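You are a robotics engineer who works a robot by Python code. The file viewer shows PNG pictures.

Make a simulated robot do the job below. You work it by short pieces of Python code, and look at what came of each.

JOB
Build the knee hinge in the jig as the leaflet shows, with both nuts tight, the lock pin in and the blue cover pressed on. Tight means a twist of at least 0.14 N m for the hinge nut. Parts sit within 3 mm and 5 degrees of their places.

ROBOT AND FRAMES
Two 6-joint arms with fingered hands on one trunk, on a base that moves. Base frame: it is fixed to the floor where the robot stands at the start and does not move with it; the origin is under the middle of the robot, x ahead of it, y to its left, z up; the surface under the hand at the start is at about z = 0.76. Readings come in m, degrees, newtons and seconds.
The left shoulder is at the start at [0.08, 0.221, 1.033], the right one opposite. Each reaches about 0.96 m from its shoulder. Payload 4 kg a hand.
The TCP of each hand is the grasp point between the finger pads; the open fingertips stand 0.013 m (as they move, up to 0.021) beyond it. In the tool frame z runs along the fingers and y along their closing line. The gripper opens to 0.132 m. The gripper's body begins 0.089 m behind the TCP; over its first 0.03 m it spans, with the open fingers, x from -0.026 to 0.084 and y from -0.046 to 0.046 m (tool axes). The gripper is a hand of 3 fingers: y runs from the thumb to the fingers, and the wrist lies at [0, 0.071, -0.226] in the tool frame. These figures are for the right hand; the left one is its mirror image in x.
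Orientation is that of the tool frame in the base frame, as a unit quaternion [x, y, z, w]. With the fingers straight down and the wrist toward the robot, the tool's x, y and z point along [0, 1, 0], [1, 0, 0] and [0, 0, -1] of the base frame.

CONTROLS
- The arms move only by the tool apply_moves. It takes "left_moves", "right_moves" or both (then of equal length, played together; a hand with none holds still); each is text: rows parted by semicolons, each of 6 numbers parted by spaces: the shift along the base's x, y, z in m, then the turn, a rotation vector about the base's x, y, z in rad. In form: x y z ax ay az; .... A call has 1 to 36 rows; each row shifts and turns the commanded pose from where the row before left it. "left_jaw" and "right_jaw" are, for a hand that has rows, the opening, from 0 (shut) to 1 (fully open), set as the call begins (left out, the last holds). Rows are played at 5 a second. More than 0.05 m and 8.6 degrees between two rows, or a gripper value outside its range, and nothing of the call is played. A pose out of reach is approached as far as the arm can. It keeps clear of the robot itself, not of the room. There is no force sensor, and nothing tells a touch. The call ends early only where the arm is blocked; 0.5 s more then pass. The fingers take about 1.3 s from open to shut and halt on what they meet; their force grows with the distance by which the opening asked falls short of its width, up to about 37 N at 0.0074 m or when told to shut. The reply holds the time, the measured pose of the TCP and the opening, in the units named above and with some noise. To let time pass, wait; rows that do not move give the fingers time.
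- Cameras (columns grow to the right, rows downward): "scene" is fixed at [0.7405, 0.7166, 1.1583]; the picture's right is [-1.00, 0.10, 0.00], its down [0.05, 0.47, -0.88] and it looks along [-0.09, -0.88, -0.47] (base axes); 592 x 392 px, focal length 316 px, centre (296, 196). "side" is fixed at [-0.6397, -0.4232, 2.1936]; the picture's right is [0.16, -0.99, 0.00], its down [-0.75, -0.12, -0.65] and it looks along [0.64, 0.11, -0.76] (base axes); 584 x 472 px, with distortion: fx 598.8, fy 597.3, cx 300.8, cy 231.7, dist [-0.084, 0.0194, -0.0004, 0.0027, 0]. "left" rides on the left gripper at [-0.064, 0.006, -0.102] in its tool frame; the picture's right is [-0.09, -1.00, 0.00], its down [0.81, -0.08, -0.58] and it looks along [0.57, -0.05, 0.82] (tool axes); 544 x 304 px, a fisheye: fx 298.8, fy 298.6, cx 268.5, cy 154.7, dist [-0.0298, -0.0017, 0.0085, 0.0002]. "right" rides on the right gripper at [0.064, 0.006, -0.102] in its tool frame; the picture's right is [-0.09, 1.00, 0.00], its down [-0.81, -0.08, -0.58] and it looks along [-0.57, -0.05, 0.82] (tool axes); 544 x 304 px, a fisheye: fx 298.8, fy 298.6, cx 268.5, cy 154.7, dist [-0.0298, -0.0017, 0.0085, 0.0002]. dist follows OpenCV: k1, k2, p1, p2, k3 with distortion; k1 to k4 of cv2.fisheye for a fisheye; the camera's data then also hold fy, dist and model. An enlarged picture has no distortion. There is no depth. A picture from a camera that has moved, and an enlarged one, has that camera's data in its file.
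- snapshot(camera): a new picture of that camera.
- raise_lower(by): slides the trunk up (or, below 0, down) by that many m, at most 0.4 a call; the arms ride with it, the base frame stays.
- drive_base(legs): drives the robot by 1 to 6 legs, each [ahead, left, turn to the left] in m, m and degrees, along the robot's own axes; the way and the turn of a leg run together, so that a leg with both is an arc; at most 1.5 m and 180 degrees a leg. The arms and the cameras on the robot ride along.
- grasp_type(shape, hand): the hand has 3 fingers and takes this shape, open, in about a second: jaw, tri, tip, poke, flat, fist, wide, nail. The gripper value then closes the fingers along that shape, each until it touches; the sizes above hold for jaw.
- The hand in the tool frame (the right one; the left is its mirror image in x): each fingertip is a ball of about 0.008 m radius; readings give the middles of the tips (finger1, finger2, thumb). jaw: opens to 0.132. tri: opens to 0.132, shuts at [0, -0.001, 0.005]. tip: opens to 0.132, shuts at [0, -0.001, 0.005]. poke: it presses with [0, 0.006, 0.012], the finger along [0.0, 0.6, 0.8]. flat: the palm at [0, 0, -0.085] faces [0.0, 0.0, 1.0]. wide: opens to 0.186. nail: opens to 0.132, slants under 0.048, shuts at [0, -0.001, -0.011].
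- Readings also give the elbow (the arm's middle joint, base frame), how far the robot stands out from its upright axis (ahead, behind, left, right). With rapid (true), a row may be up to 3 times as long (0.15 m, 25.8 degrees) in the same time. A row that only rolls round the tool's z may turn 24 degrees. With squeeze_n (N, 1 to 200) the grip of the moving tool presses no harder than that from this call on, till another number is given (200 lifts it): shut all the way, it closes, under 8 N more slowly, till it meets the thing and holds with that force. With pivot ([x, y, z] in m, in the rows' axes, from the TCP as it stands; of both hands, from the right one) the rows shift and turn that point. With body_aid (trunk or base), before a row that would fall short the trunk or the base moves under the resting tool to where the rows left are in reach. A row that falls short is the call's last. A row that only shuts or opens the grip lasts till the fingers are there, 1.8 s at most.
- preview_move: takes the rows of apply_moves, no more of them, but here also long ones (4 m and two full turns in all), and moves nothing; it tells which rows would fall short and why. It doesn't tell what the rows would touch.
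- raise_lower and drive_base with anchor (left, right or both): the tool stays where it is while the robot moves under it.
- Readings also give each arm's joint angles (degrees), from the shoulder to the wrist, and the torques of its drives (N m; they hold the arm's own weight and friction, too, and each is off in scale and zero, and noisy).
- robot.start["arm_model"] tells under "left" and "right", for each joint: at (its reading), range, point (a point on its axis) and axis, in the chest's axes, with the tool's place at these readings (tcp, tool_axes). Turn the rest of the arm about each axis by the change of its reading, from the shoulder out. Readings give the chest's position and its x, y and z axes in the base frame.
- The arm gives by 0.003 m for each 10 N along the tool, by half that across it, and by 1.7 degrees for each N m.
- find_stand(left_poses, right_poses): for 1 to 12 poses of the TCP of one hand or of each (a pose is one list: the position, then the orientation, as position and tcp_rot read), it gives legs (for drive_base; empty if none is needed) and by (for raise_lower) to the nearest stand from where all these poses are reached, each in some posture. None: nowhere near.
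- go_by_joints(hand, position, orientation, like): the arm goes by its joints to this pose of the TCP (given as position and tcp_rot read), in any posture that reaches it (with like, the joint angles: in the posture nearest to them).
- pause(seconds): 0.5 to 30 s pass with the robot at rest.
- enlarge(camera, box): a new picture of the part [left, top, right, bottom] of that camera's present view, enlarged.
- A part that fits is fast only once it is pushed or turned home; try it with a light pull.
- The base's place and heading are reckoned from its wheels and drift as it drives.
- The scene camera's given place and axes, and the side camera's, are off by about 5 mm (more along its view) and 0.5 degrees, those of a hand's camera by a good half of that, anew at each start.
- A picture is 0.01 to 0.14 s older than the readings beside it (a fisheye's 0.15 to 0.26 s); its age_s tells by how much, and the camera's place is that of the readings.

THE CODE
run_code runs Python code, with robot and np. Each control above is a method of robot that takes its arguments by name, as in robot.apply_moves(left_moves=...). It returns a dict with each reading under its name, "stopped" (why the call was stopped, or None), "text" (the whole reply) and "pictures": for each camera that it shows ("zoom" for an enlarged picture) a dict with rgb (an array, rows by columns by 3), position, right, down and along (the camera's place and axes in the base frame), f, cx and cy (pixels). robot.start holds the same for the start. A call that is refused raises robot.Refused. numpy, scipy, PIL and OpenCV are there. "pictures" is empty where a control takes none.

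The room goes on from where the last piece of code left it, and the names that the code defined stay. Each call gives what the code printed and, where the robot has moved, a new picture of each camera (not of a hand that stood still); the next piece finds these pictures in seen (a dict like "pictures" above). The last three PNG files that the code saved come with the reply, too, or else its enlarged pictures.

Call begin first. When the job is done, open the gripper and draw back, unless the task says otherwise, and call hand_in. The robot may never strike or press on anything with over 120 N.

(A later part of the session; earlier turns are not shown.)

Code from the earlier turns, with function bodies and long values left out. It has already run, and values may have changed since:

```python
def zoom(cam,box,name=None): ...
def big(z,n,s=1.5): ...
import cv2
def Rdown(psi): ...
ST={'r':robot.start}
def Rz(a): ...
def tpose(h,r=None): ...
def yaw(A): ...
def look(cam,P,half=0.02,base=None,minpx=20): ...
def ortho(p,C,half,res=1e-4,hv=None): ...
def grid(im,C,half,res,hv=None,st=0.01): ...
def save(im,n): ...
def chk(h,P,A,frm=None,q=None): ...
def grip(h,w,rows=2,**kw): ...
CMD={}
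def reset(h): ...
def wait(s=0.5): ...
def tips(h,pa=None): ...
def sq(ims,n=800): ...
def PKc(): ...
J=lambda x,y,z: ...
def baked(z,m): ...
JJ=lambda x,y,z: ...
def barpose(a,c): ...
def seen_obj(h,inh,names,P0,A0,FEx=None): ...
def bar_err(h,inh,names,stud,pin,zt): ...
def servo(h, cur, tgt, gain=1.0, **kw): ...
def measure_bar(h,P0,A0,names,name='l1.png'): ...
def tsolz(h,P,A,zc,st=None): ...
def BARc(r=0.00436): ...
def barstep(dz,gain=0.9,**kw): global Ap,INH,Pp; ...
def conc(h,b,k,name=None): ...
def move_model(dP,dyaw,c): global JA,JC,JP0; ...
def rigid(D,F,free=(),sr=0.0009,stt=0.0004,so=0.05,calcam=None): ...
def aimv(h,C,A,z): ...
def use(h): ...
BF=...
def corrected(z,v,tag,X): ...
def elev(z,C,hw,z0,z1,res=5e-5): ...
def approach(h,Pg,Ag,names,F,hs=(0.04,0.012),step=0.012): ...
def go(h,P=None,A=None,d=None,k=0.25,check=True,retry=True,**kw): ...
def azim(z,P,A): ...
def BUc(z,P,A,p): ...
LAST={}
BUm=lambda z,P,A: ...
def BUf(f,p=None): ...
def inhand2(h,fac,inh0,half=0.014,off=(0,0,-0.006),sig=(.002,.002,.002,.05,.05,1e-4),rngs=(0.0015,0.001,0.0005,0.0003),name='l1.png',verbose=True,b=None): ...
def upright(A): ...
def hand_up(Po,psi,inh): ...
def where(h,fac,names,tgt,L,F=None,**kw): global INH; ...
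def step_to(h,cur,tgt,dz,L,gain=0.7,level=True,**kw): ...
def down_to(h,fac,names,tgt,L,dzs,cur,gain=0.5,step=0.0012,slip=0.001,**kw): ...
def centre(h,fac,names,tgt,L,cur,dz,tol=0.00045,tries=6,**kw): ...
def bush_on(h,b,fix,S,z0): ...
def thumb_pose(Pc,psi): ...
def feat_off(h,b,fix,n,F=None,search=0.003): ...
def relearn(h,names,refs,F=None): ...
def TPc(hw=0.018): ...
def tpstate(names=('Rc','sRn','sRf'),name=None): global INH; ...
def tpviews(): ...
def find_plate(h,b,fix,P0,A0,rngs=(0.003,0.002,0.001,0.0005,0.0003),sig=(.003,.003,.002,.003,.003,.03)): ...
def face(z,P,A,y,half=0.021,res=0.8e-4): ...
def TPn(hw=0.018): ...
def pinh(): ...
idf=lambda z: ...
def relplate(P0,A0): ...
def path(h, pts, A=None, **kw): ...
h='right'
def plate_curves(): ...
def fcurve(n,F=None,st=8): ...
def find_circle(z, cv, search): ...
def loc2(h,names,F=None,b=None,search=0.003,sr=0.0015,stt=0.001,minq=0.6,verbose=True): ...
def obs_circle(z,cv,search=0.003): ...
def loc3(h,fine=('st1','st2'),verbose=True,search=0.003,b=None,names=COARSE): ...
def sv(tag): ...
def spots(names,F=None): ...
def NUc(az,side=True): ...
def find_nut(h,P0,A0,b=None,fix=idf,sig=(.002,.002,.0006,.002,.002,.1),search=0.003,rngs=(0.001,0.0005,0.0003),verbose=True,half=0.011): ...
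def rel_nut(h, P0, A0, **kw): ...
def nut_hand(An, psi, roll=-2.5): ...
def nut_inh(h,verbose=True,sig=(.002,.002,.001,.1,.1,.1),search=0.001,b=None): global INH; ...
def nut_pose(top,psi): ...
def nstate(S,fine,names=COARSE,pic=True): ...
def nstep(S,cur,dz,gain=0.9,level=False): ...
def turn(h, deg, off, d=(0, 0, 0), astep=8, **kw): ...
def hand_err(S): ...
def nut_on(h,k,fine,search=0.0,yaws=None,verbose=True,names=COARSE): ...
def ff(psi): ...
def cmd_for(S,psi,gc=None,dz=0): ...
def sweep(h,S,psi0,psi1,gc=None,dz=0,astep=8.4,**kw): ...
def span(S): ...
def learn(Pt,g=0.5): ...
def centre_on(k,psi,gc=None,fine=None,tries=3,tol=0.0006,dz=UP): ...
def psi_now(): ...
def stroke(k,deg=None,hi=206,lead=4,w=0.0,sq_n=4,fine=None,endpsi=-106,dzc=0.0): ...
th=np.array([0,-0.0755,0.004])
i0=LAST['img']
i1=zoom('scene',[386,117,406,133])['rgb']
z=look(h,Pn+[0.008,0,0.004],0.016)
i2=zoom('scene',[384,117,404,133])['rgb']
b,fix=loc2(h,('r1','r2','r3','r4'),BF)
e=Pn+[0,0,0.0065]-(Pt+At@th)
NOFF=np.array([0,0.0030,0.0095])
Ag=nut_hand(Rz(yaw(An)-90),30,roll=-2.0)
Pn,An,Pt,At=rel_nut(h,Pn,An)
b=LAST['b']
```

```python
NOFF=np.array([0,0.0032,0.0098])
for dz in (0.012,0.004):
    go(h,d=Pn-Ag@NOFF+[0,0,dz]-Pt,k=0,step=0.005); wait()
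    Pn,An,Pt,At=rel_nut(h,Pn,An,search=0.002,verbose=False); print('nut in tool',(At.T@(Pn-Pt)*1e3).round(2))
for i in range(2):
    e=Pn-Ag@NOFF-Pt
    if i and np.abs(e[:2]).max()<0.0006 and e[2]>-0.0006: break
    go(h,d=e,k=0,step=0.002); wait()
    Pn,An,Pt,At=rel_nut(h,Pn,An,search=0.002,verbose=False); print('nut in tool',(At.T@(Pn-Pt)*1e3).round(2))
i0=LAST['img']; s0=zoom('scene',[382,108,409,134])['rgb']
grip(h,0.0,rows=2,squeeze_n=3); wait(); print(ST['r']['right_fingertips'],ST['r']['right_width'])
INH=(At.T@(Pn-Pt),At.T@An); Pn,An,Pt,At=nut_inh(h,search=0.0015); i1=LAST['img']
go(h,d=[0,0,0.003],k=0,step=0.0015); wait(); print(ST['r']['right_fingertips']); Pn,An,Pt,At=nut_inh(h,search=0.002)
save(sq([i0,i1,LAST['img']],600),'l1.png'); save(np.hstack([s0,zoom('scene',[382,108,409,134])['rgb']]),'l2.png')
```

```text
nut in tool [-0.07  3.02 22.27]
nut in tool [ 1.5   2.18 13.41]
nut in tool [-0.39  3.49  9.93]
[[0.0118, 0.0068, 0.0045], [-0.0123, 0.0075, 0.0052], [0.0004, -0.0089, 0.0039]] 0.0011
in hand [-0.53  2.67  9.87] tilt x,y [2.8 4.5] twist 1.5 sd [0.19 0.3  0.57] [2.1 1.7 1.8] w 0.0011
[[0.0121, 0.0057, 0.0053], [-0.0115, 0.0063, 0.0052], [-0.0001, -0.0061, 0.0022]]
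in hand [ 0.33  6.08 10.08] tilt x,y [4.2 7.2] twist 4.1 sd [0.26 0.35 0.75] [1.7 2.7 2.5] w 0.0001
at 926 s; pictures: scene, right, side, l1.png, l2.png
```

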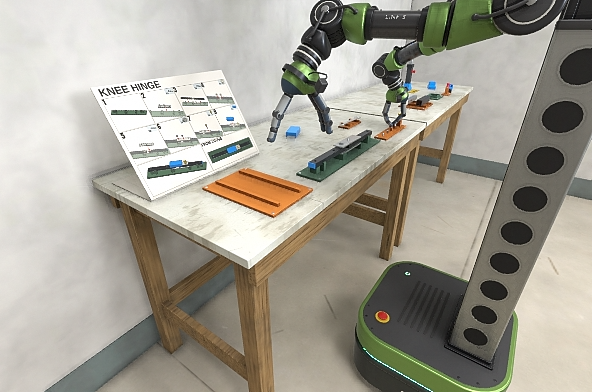

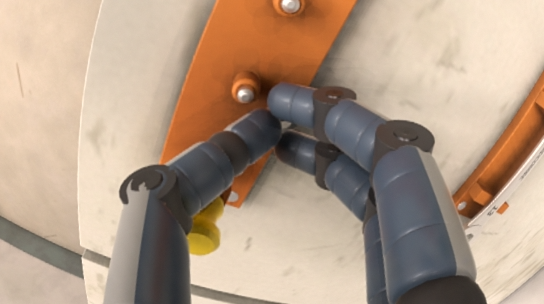

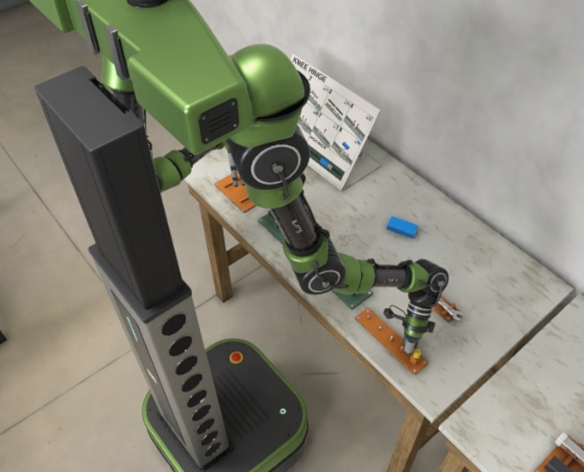

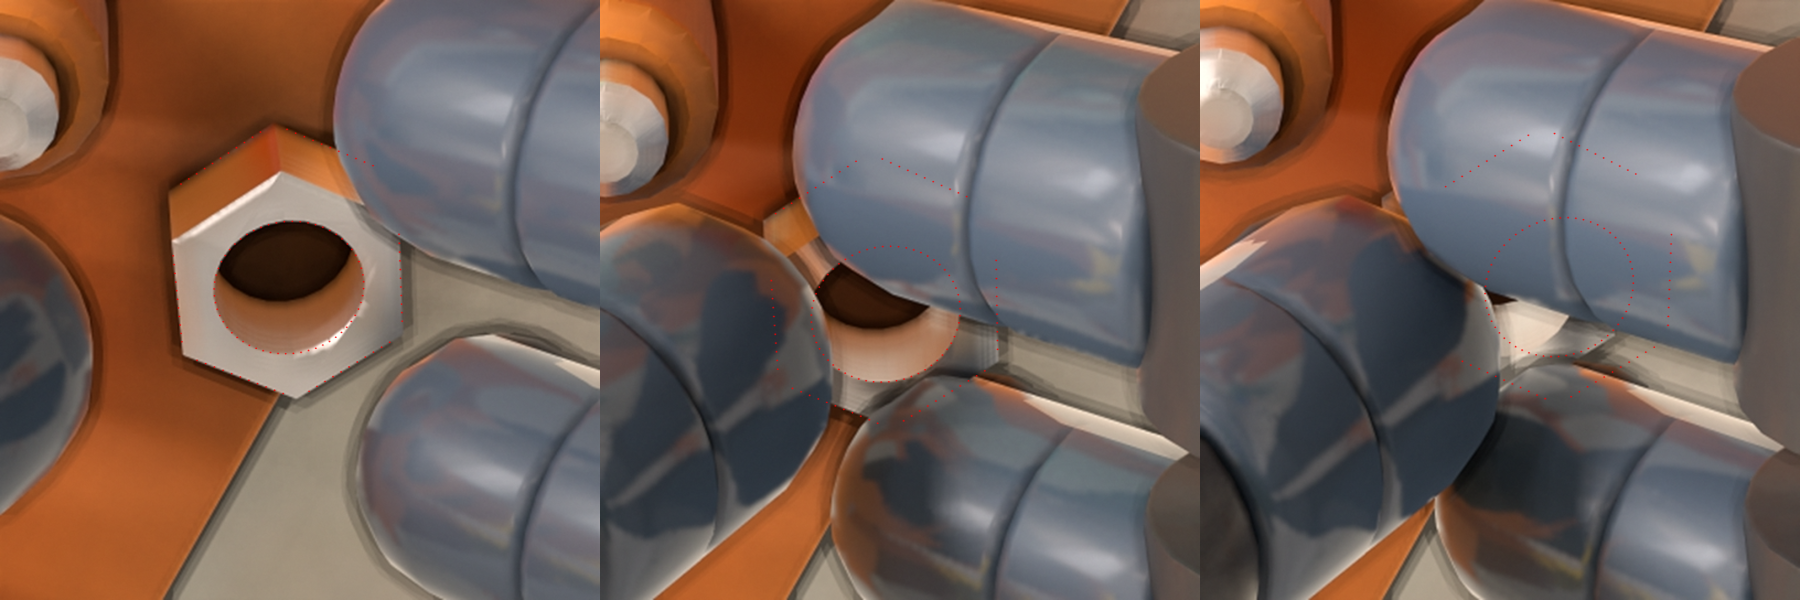

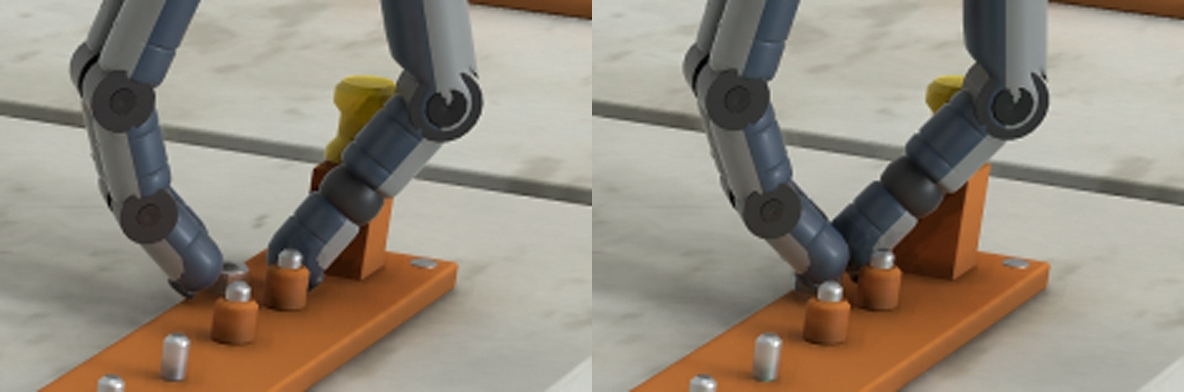

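```python
grip(h,0.015); wait()
Pn=np.array([0.5395,-0.3097,0.7728]); An=Rz(1.2)
Pn,An,Pt,At=rel_nut(h,Pn,An,search=0.003); print('nut in tool',(At.T@(Pn-Pt)*1e3).round(2))
Ag=nut_hand(Rz(yaw(An)-90),30,roll=-0.5); NOFF=np.array([0,0.0032,0.0090])
go(h,CMD[h][0]+(Pn-Ag@NOFF+[0,0,0.002]-Pt),Ag,k=0,n=2); wait()
for i in range(3):
    Pn,An,Pt,At=rel_nut(h,Pn,An,search=0.002,verbose=False); print('nut in tool',(At.T@(Pn-Pt)*1e3).round(2),np.degrees(At[:2,2]).round(2))
    e=Pn-Ag@NOFF-Pt
    if i and np.abs(e[:2]).max()<0.0006: break
    if i: e[2]=0
    go(h,d=e,k=0,n=1); wait()
print(ST['r']['right_fingertips'])
grip(h,0.0022,rows=3,squeeze_n=1.5); wait(); wait(); print(ST['r']['right_fingertips'],ST['r']['right_width'])
INH=(At.T@(Pn-Pt),At.T@An); Pn,An,Pt,At=nut_inh(h,search=0.0015); i1=LAST['img']
go(h,d=[0,0,0.003],k=0,step=0.0015); wait(); print(ST['r']['right_fingertips']); Pn,An,Pt,At=nut_inh(h,search=0.002); print(Pn)
save(sq([i1,LAST['img']],700),'l1.png'); big(zoom('scene',[382,115,404,134]),'l2.png',1.5)
```

```text
edges 123 median err mm 0.010 inl 0.93
nut [ 539.68 -310.34  772.46] yaw 2.4 tilt [-0.  0.] sd [0.1  0.14 0.31] [0.1 0.1 0.8]
nut in tool [-0.06  2.91 10.94]
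nut in tool [-0.13  3.96 12.02] [0.67 0.3 ]
nut in tool [-0.74  3.58  9.48] [0.53 0.28]
nut in tool [-0.28  2.93 10.37] [0.39 0.18]
[[0.0121, 0.0139, 0.0048], [-0.0123, 0.0153, 0.0048], [-0.0005, -0.0161, 0.0039]]
[[0.0122, 0.008, 0.0055], [-0.0119, 0.009, 0.0054], [0.0004, -0.0099, 0.0042]] 0.0
in hand [-0.61  2.29  9.78] tilt x,y [-0.1 -0.5] twist 0.7 sd [0.18 0.27 0.57] [1.9 1.4 1.7] w 0.0
[[0.0118, 0.0061, 0.0044], [-0.0119, 0.009, 0.0054], [-0.0001, -0.0082, 0.0031]]
in hand [ 0.25  3.18 10.27] tilt x,y [2.5 3.6] twist -2.7 sd [0.22 0.33 0.63] [1.9 2.1 1.8] w 0.0001
[ 0.5397 -0.3096  0.7754]
at 935 s; pictures: scene, side, l1.png, l2.png
```

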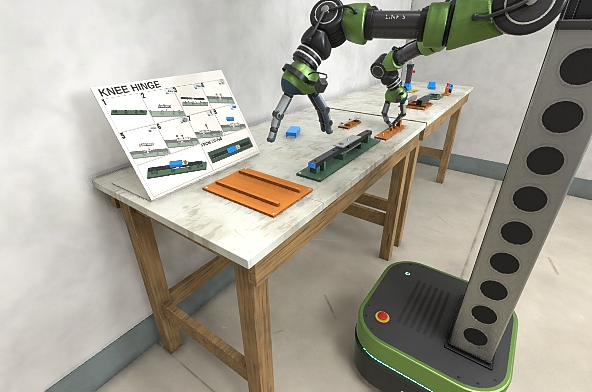

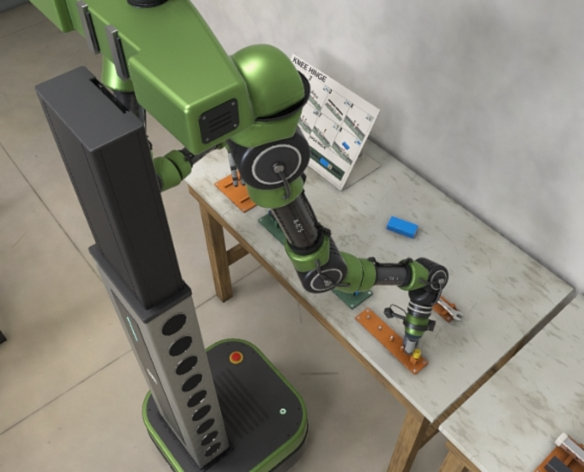

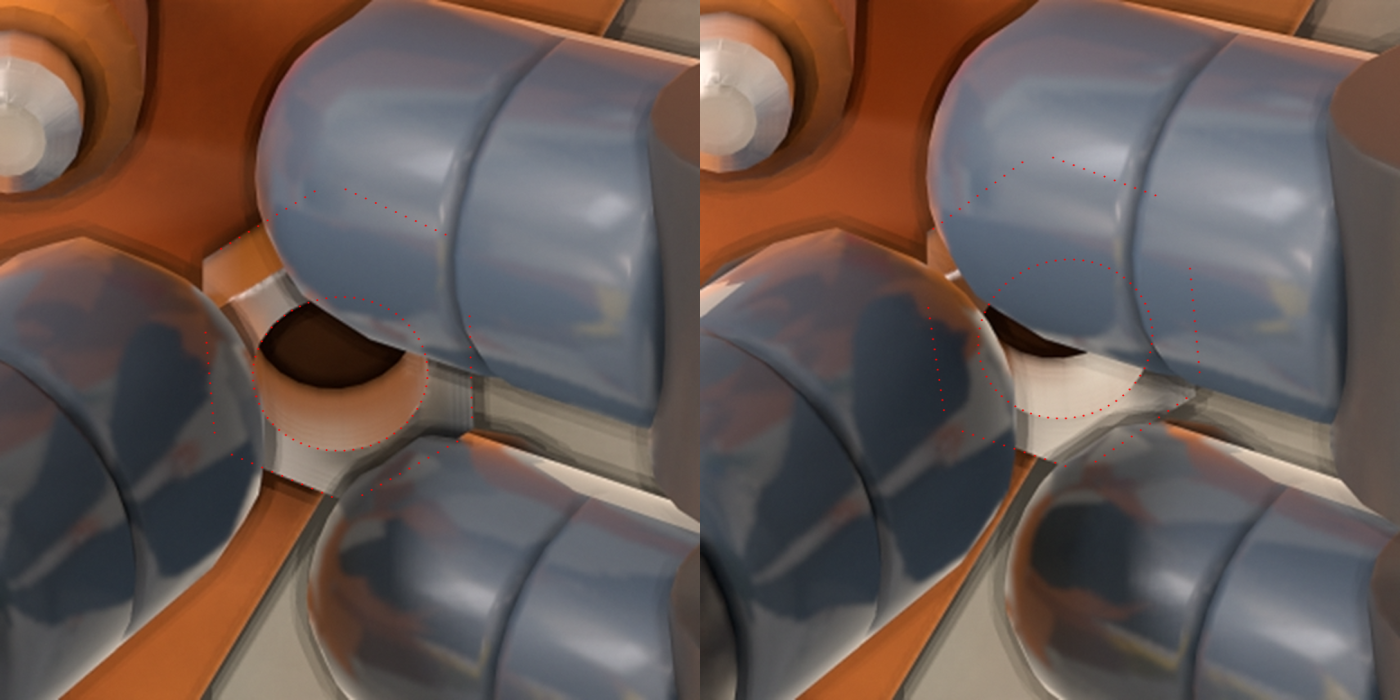

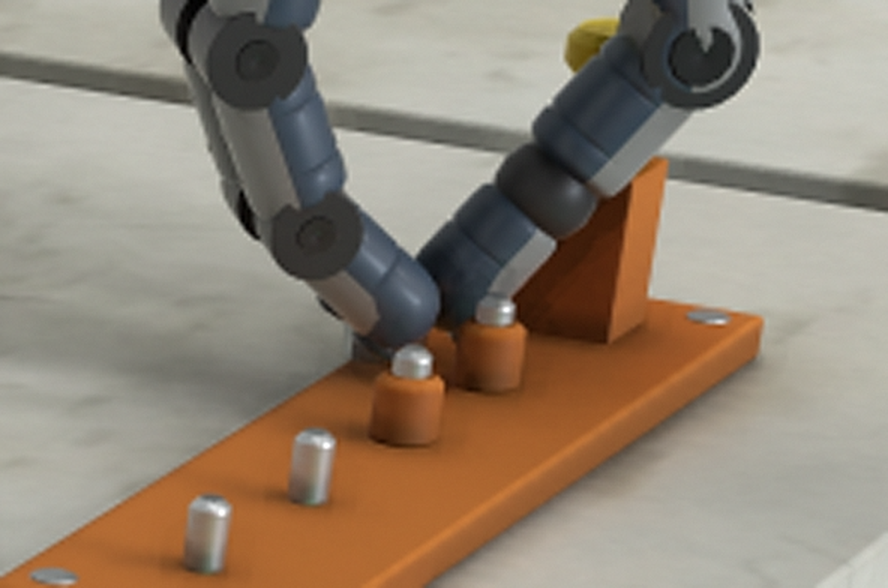

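```python
go(h,d=[0,0,0.003],k=0,step=0.0015); wait(); print(ST['r']['right_fingertips'])
z=look(h,Pn,0.013); s1=zoom('scene',[382,115,404,134])['rgb']
save(sq([z['rgb'],s1],700),'l1.png')
```

```text
[[0.0118, 0.0061, 0.0044], [-0.0119, 0.009, 0.0054], [-0.0001, -0.0082, 0.0031]]
at 936 s; pictures: scene, side, l1.png
```

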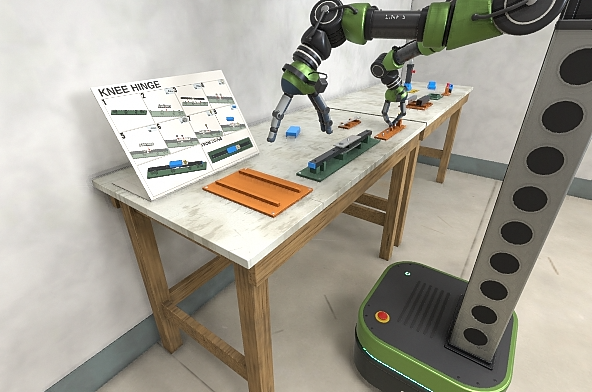

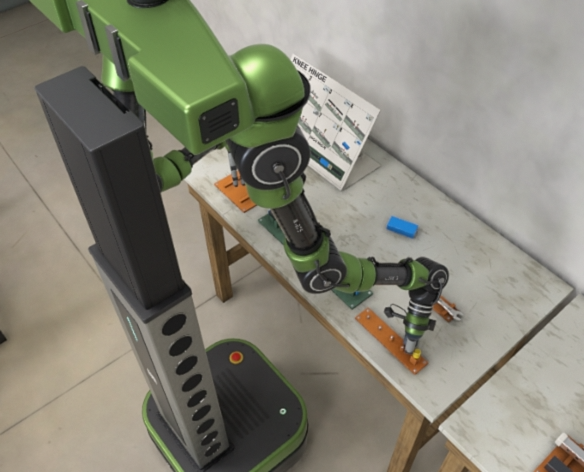

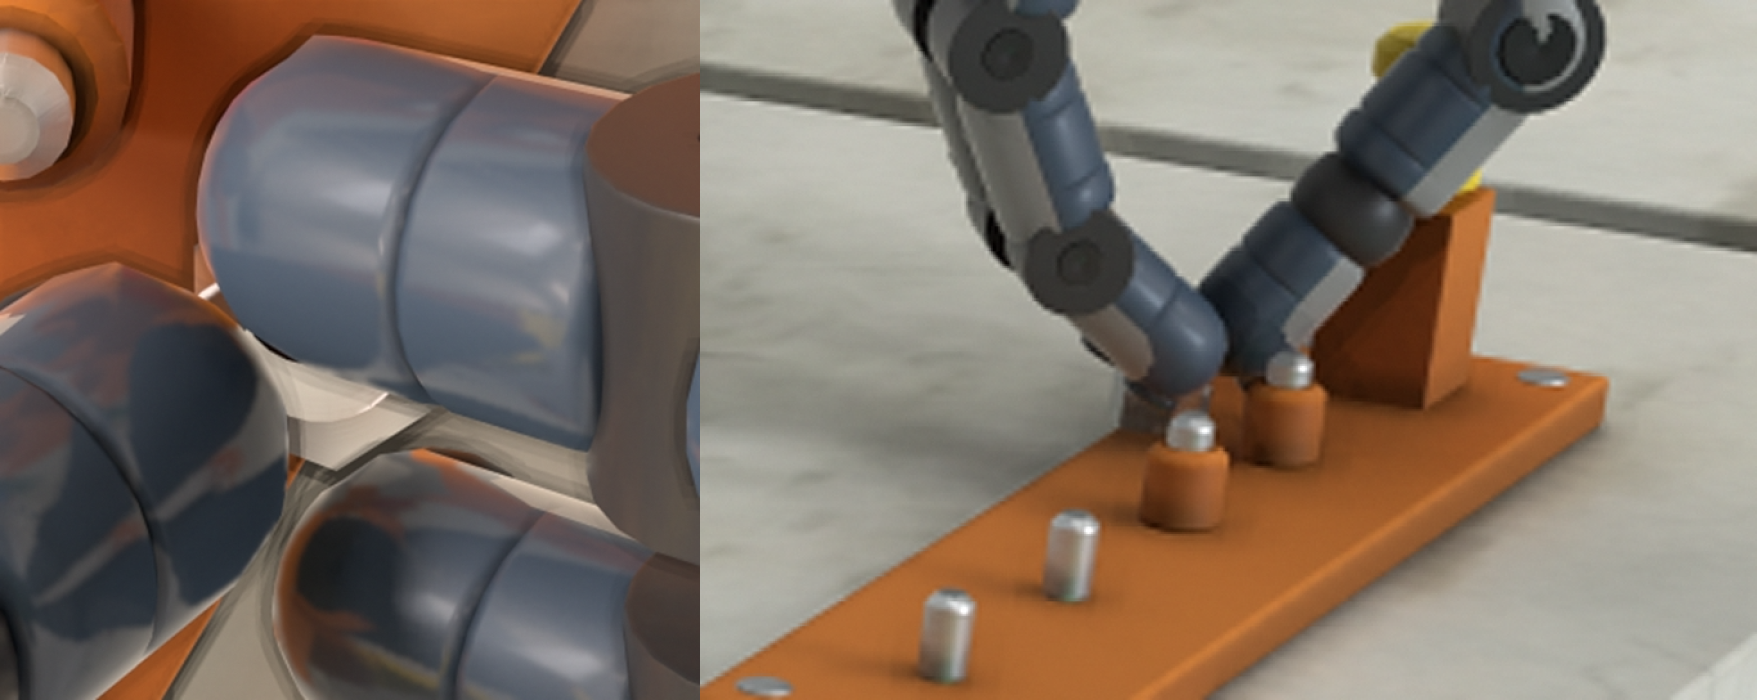

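```python
grip(h,0.015); wait(); go(h,d=[0,0,0.02],k=0,step=0.007); reset(h); go(h,d=[0,0,0.045],step=0.015)
A=Rdown(60); Pn=np.array([0.5395,-0.3097,0.7728]); An=Rz(1.2)
go(h,[0.565,-0.26,0.86],A,astep=8); grip(h,0.132,squeeze_n=200); wait()
def thumb_in(Pn,An,press=0.0017):
    A=CMD[h][1]
    go(h,Pn+[0,0,0.0081+0.04]-A@th,A); go(h,Pn+[0,0,0.0081+0.014]-A@th,A,step=0.012); wait()
    Pn,An,Pt,At=rel_nut(h,Pn,An,sig=(.002,.002,.0006,.002,.002,.2)); P1=Pn-Pt+CMD[h][0]
    go(h,d=Pn+[0,0,0.0135]-(Pt+At@th),k=0,step=0.005); wait()
    Pn,An,Pt,At=rel_nut(h,Pn,An,search=0.0015,verbose=False); print('thumb-nut',((Pt+At@th-Pn)*1e3).round(2))
    e=Pn+[0,0,0.0081-press]-(Pt+At@th)
    if np.abs(e[:2]).max()>0.002: e[:2]=0
    go(h,d=e,k=0,step=0.002); wait(); return Pn,An
Pn,An=thumb_in(Pn,An)
go(h,d=[-0.003,-0.0085,0],k=0,step=0.002); go(h,d=[-0.028,0,0],k=0,step=0.002); wait()
s0=zoom('scene',[386,117,406,133])['rgb']
go(h,d=[0,0,0.016],k=0,step=0.004); wait(); reset(h)
b,fix=loc2(h,('r1','r2','r3','r4'),BF)
Pn,An=find_nut(h,Pn+[-0.031,-0.0085,0],An,b=b,fix=fix,sig=(.002,.002,.0006,.002,.002,.2),search=0.004)
save(LAST['img'],'l1.png'); save(np.hstack([s0,zoom('scene',[386,117,406,133])['rgb']]),'l2.png')
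```

```text
edges 126 median err mm 0.016 inl 0.67
nut [ 540.35 -310.91  772.59] yaw 4.0 tilt [-0.  0.] sd [0.06 0.28 0.37] [0.1 0.1 1. ]
thumb-nut [ 0.3   0.78 12.79]
loc {'r3': 1.0, 'r4': 0.22} rot [ 0.03 -0.01  0.01] t [ 0.63  0.78 -0.8 ] res [0.]
edges 126 median err mm 0.027 inl 0.83
nut [ 511.73 -321.53  772.58] yaw 2.7 tilt [0. 0.] sd [0.05 0.27 0.36] [0.1 0.1 0.9]
at 956 s; pictures: scene, right, side, l1.png, l2.png
```

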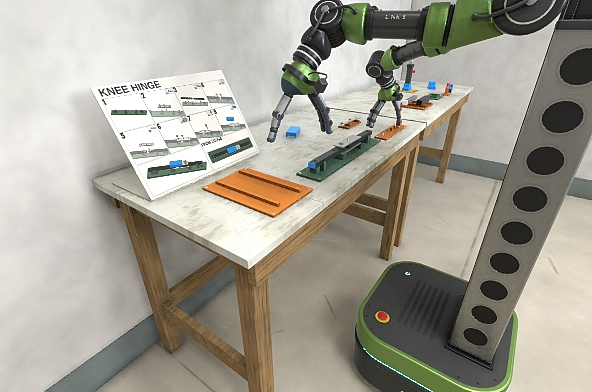

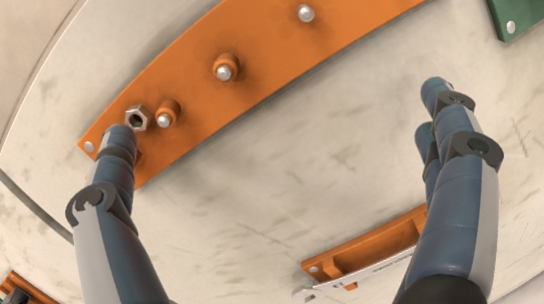

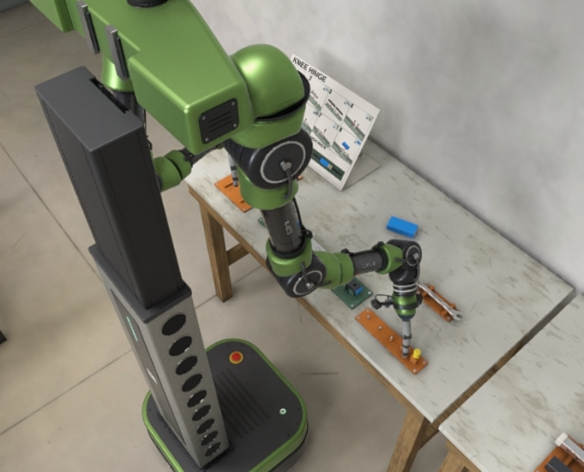

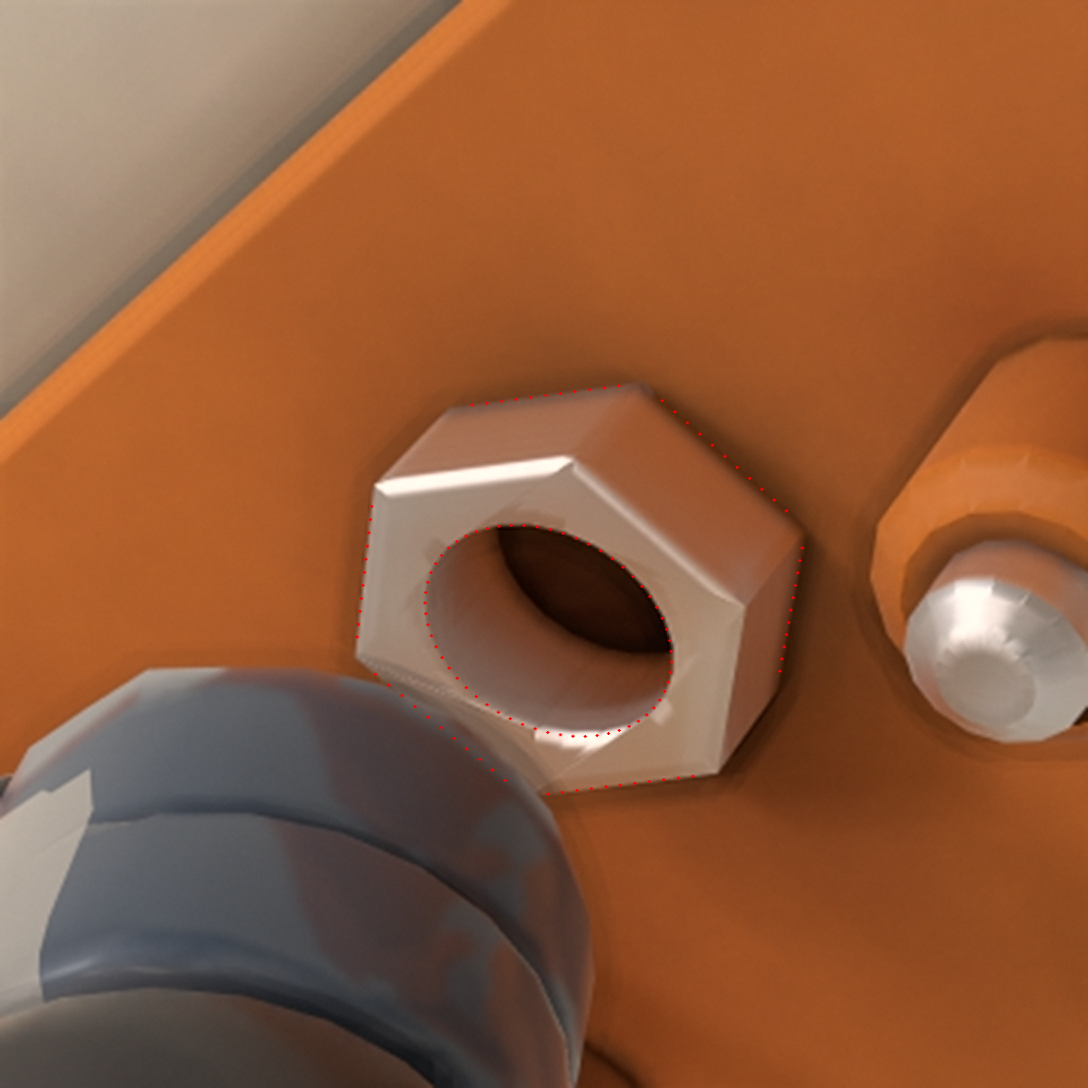

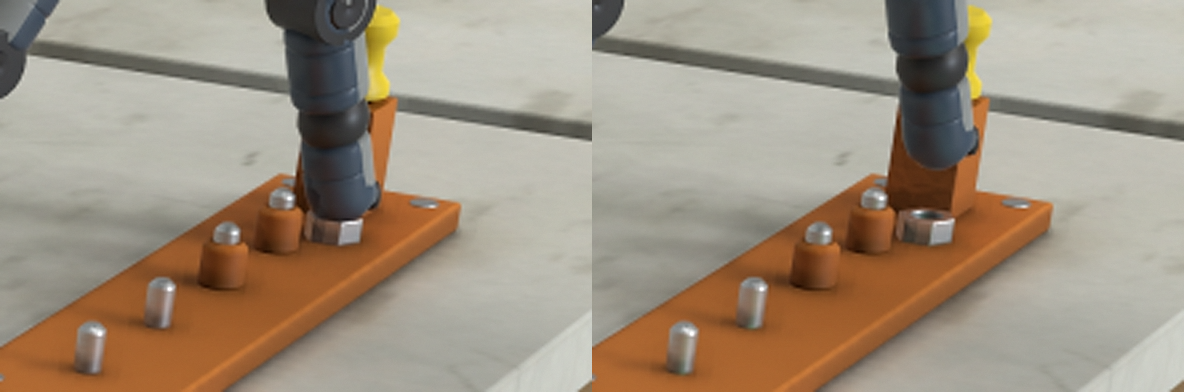

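```python
def thumb_drag(Pn,An,d,press=0.0017):
    Pn,An,Pt,At=rel_nut(h,Pn,An,search=0.003,verbose=False)
    go(h,d=Pn+[0,0,0.0135]-(Pt+At@th),k=0,step=0.005); wait()
    Pn,An,Pt,At=rel_nut(h,Pn,An,search=0.0015,verbose=False); print('thumb-nut',((Pt+At@th-Pn)*1e3).round(2))
    e=Pn+[0,0,0.0081-press]-(Pt+At@th)
    if np.abs(e[:2]).max()>0.002: e[:2]=0
    go(h,d=e,k=0,step=0.002); wait(); go(h,d=d,k=0,step=0.002); wait(); go(h,d=[0,0,0.016],k=0,step=0.004); wait(); reset(h)
    b,fix=loc2(h,('r1','r2','r3','r4'),BF)
    return find_nut(h,Pn+d,An,b=b,fix=fix,sig=(.002,.002,.0006,.002,.002,.2),search=0.004)
Pn,An=thumb_drag(Pn,An,np.array([-0.0105,0.006,0]))
z=LAST['z']; C=np.r_[Pn[:2],0.7665]; z=LAST['fix'](look(h,Pn,0.025,LAST['b'])); save(grid(ortho(z,C,0.025,res=7e-5),C,0.025,7e-5,st=0.005),'l1.png'); big(zoom('scene',[386,117,406,133]),'l2.png',1.5)
```

```text
thumb-nut [-0.   -0.45 12.95]
!! off by 3.3 mm 0.1 deg ["right joints allow a turn about the tool's z of: [250.0, -90.0]"]
loc {'r2': 1.0, 'r3': 0.47, 'r4': 0.56} rot [ 0.02 -0.02 -0.  ] t [0.85 0.65 0.59] res [0.]
edges 126 median err mm 0.042 inl 0.87
nut [ 502.92 -315.39  772.9 ] yaw 3.2 tilt [0.  0.1] sd [0.05 0.29 0.39] [0.1 0.1 1. ]
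at 963 s; pictures: scene, right, side, l1.png, l2.png
```

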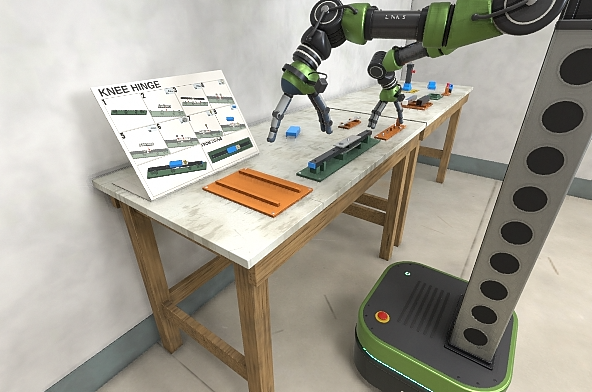

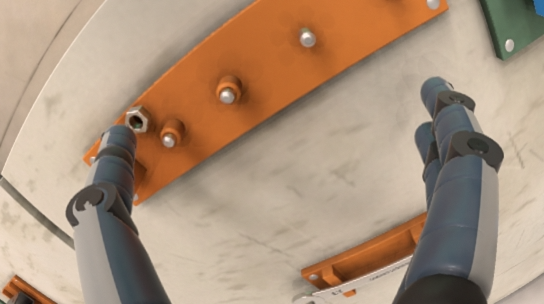

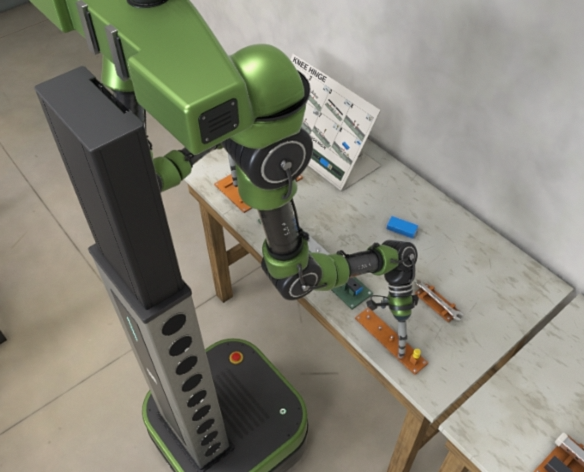

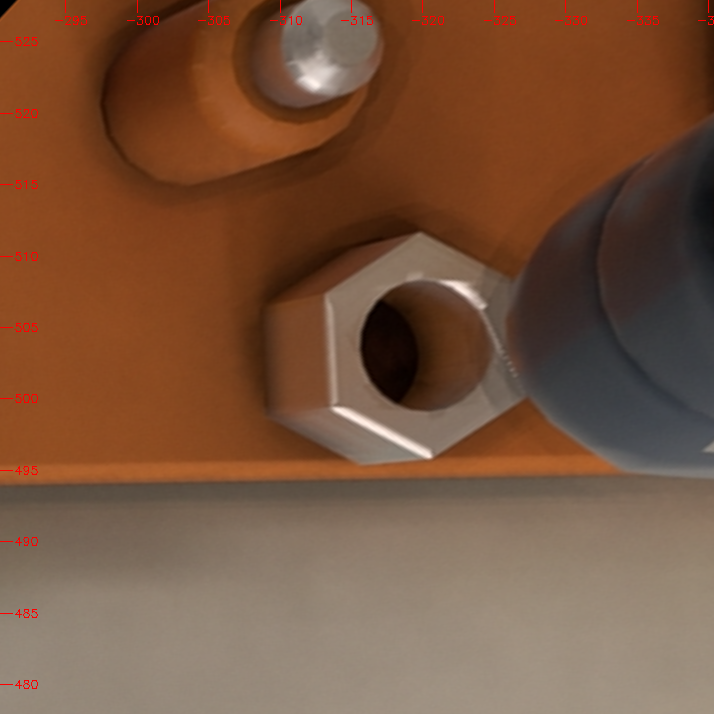

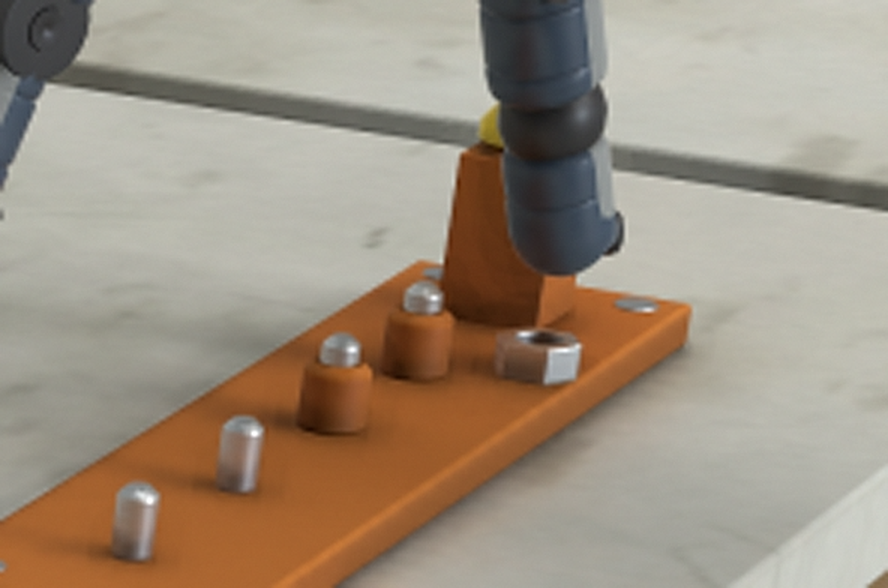

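```python
Pn,An=thumb_drag(Pn,An,np.array([-0.0040,0.0005,0]))
C=np.r_[Pn[:2],0.7665]; z=LAST['fix'](look(h,Pn,0.025,LAST['b'])); save(grid(ortho(z,C,0.025,res=7e-5),C,0.025,7e-5,st=0.005),'l1.png')
Pn=Pn+[-0.0007,-0.0007,-0.0003]
go(h,d=[0,0,0.05],step=0.015); grip(h,0.014); wait(); print(ST['r']['right_fingertips'])
Ag=nut_hand(Rz(yaw(An)-90),30,roll=-12.0); print(yaw(Ag))
def tcp_for(Pn,Ag,hf=0.0033):
    # fingers' centres hf above the nut's top and 7 mm beyond its axis when shut on it
    yd=Ag[:,1]*[1,1,0]; yd/=np.linalg.norm(yd); return Pn+yd*0.0060+[0,0,hf]-Ag@np.array([0,0.0095,0.0052])
print(chk(h,tcp_for(Pn,Ag),Ag)[0])
go(h,tcp_for(Pn,Ag)+[0,0,0.065],Ag,astep=8); go(h,tcp_for(Pn,Ag)+[0,0,0.022],Ag,step=0.012); wait()
Pn,An,Pt,At=rel_nut(h,Pn,An); print('to go',((tcp_for(Pn,Ag)-Pt)*1e3).round(2))
b=LAST['b']; save(cv2.resize(b['rgb'],None,fx=2.2,fy=2.2,interpolation=cv2.INTER_CUBIC),'l2.png'); big(zoom('scene',[384,108,411,134]),'l3.png',1.5)
```

```text
thumb-nut [ 0.44 -0.62 13.26]
loc {'r2': 1.0, 'r3': 0.2, 'r4': 0.51} rot [ 0.   -0.01 -0.01] t [0.76 0.04 0.3 ] res [0.]
edges 126 median err mm 0.024 inl 0.86
nut [ 499.   -314.98  772.58] yaw 2.6 tilt [0.  0.1] sd [0.05 0.27 0.36] [0.1 0.1 0.9]
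[[0.012, 0.0145, 0.0055], [-0.0111, 0.0147, 0.0051], [0.0005, -0.0161, 0.0044]]
32.59332546920499
22.8
edges 126 median err mm 0.028 inl 0.97
nut [ 497.52 -315.74  773.34] yaw 2.7 tilt [0.  0.1] sd [0.14 0.11 0.37] [0.1 0.1 0.9]
to go [ -0.41  -0.49 -22.46]
at 977 s; pictures: scene, right, side, l1.png, l2.png, l3.png
```

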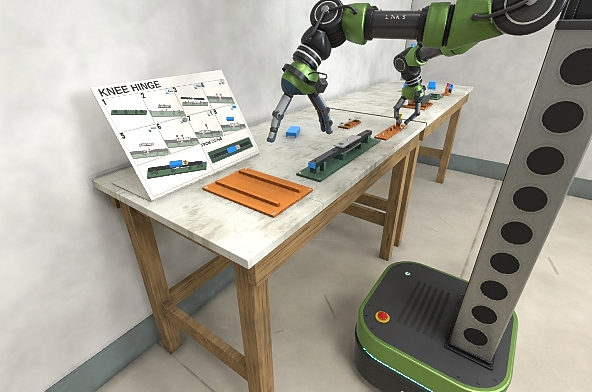

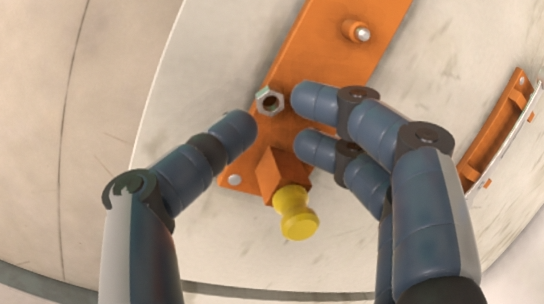

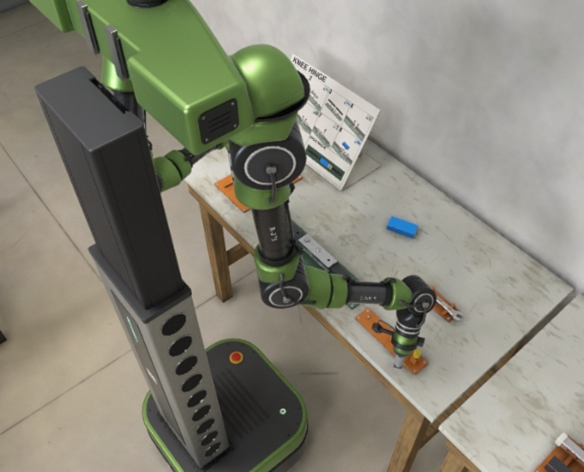

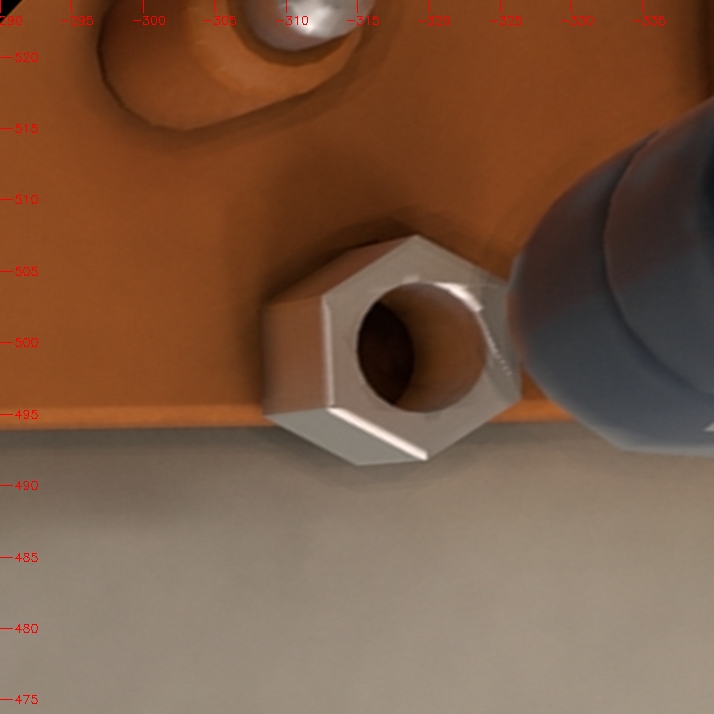

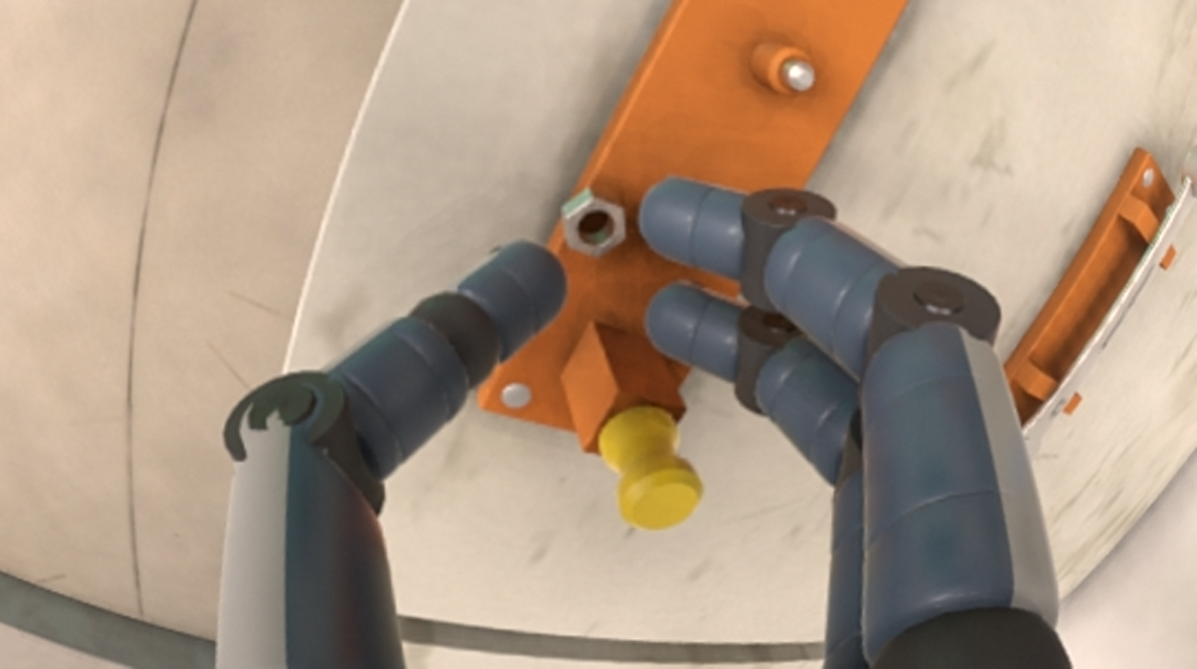

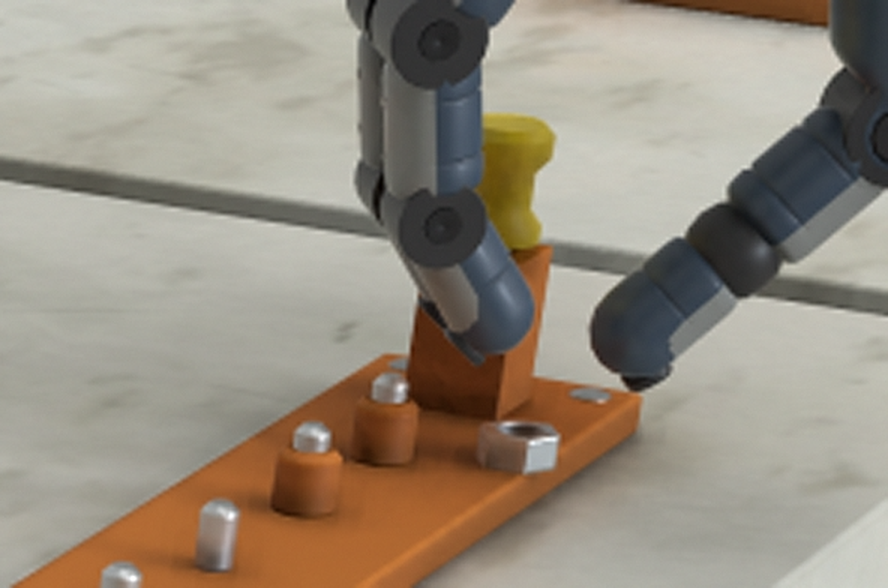

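```python
Ag=nut_hand(Rz(yaw(An)-90),30,roll=-9.3)
for dz in (0.012,0.004):
    go(h,CMD[h][0]+tcp_for(Pn,Ag)+[0,0,dz]-Pt,Ag,k=0,step=0.005); wait()
    Pn,An,Pt,At=rel_nut(h,Pn,An,search=0.002,verbose=False); print('to go',((tcp_for(Pn,Ag)-Pt)*1e3).round(2))
for i in range(3):
    e=tcp_for(Pn,Ag)-Pt
    if i and np.abs(e[:2]).max()<0.0006 and e[2]>-0.0005: break
    if i==2: e[2]=0
    go(h,d=e,k=0,step=0.002); wait()
    Pn,An,Pt,At=rel_nut(h,Pn,An,search=0.002,verbose=False); print('to go',((tcp_for(Pn,Ag)-Pt)*1e3).round(2),'cmd-read',((CMD[h][0]-tpose(h)[0])*1e3).round(1))
i0=LAST['img']; s0=zoom('scene',[390,117,410,134])['rgb']
print((tips(h,(Pt,At))-Pn)*1e3)
save(i0,'l1.png'); big(s0,'l2.png',1.5)
```

```text
to go [ -0.18   1.32 -10.99]
to go [-0.92 -0.86 -3.51]
to go [-0.43 -0.3  -0.04] cmd-read [-1.  -1.4 -0.8]
[[  3.2233  16.3207   3.8398]
 [ 15.7687  -3.0773   4.2123]
 [-16.2026  -9.7176   0.037 ]]
at 980 s; pictures: scene, right, side, l1.png, l2.png
```

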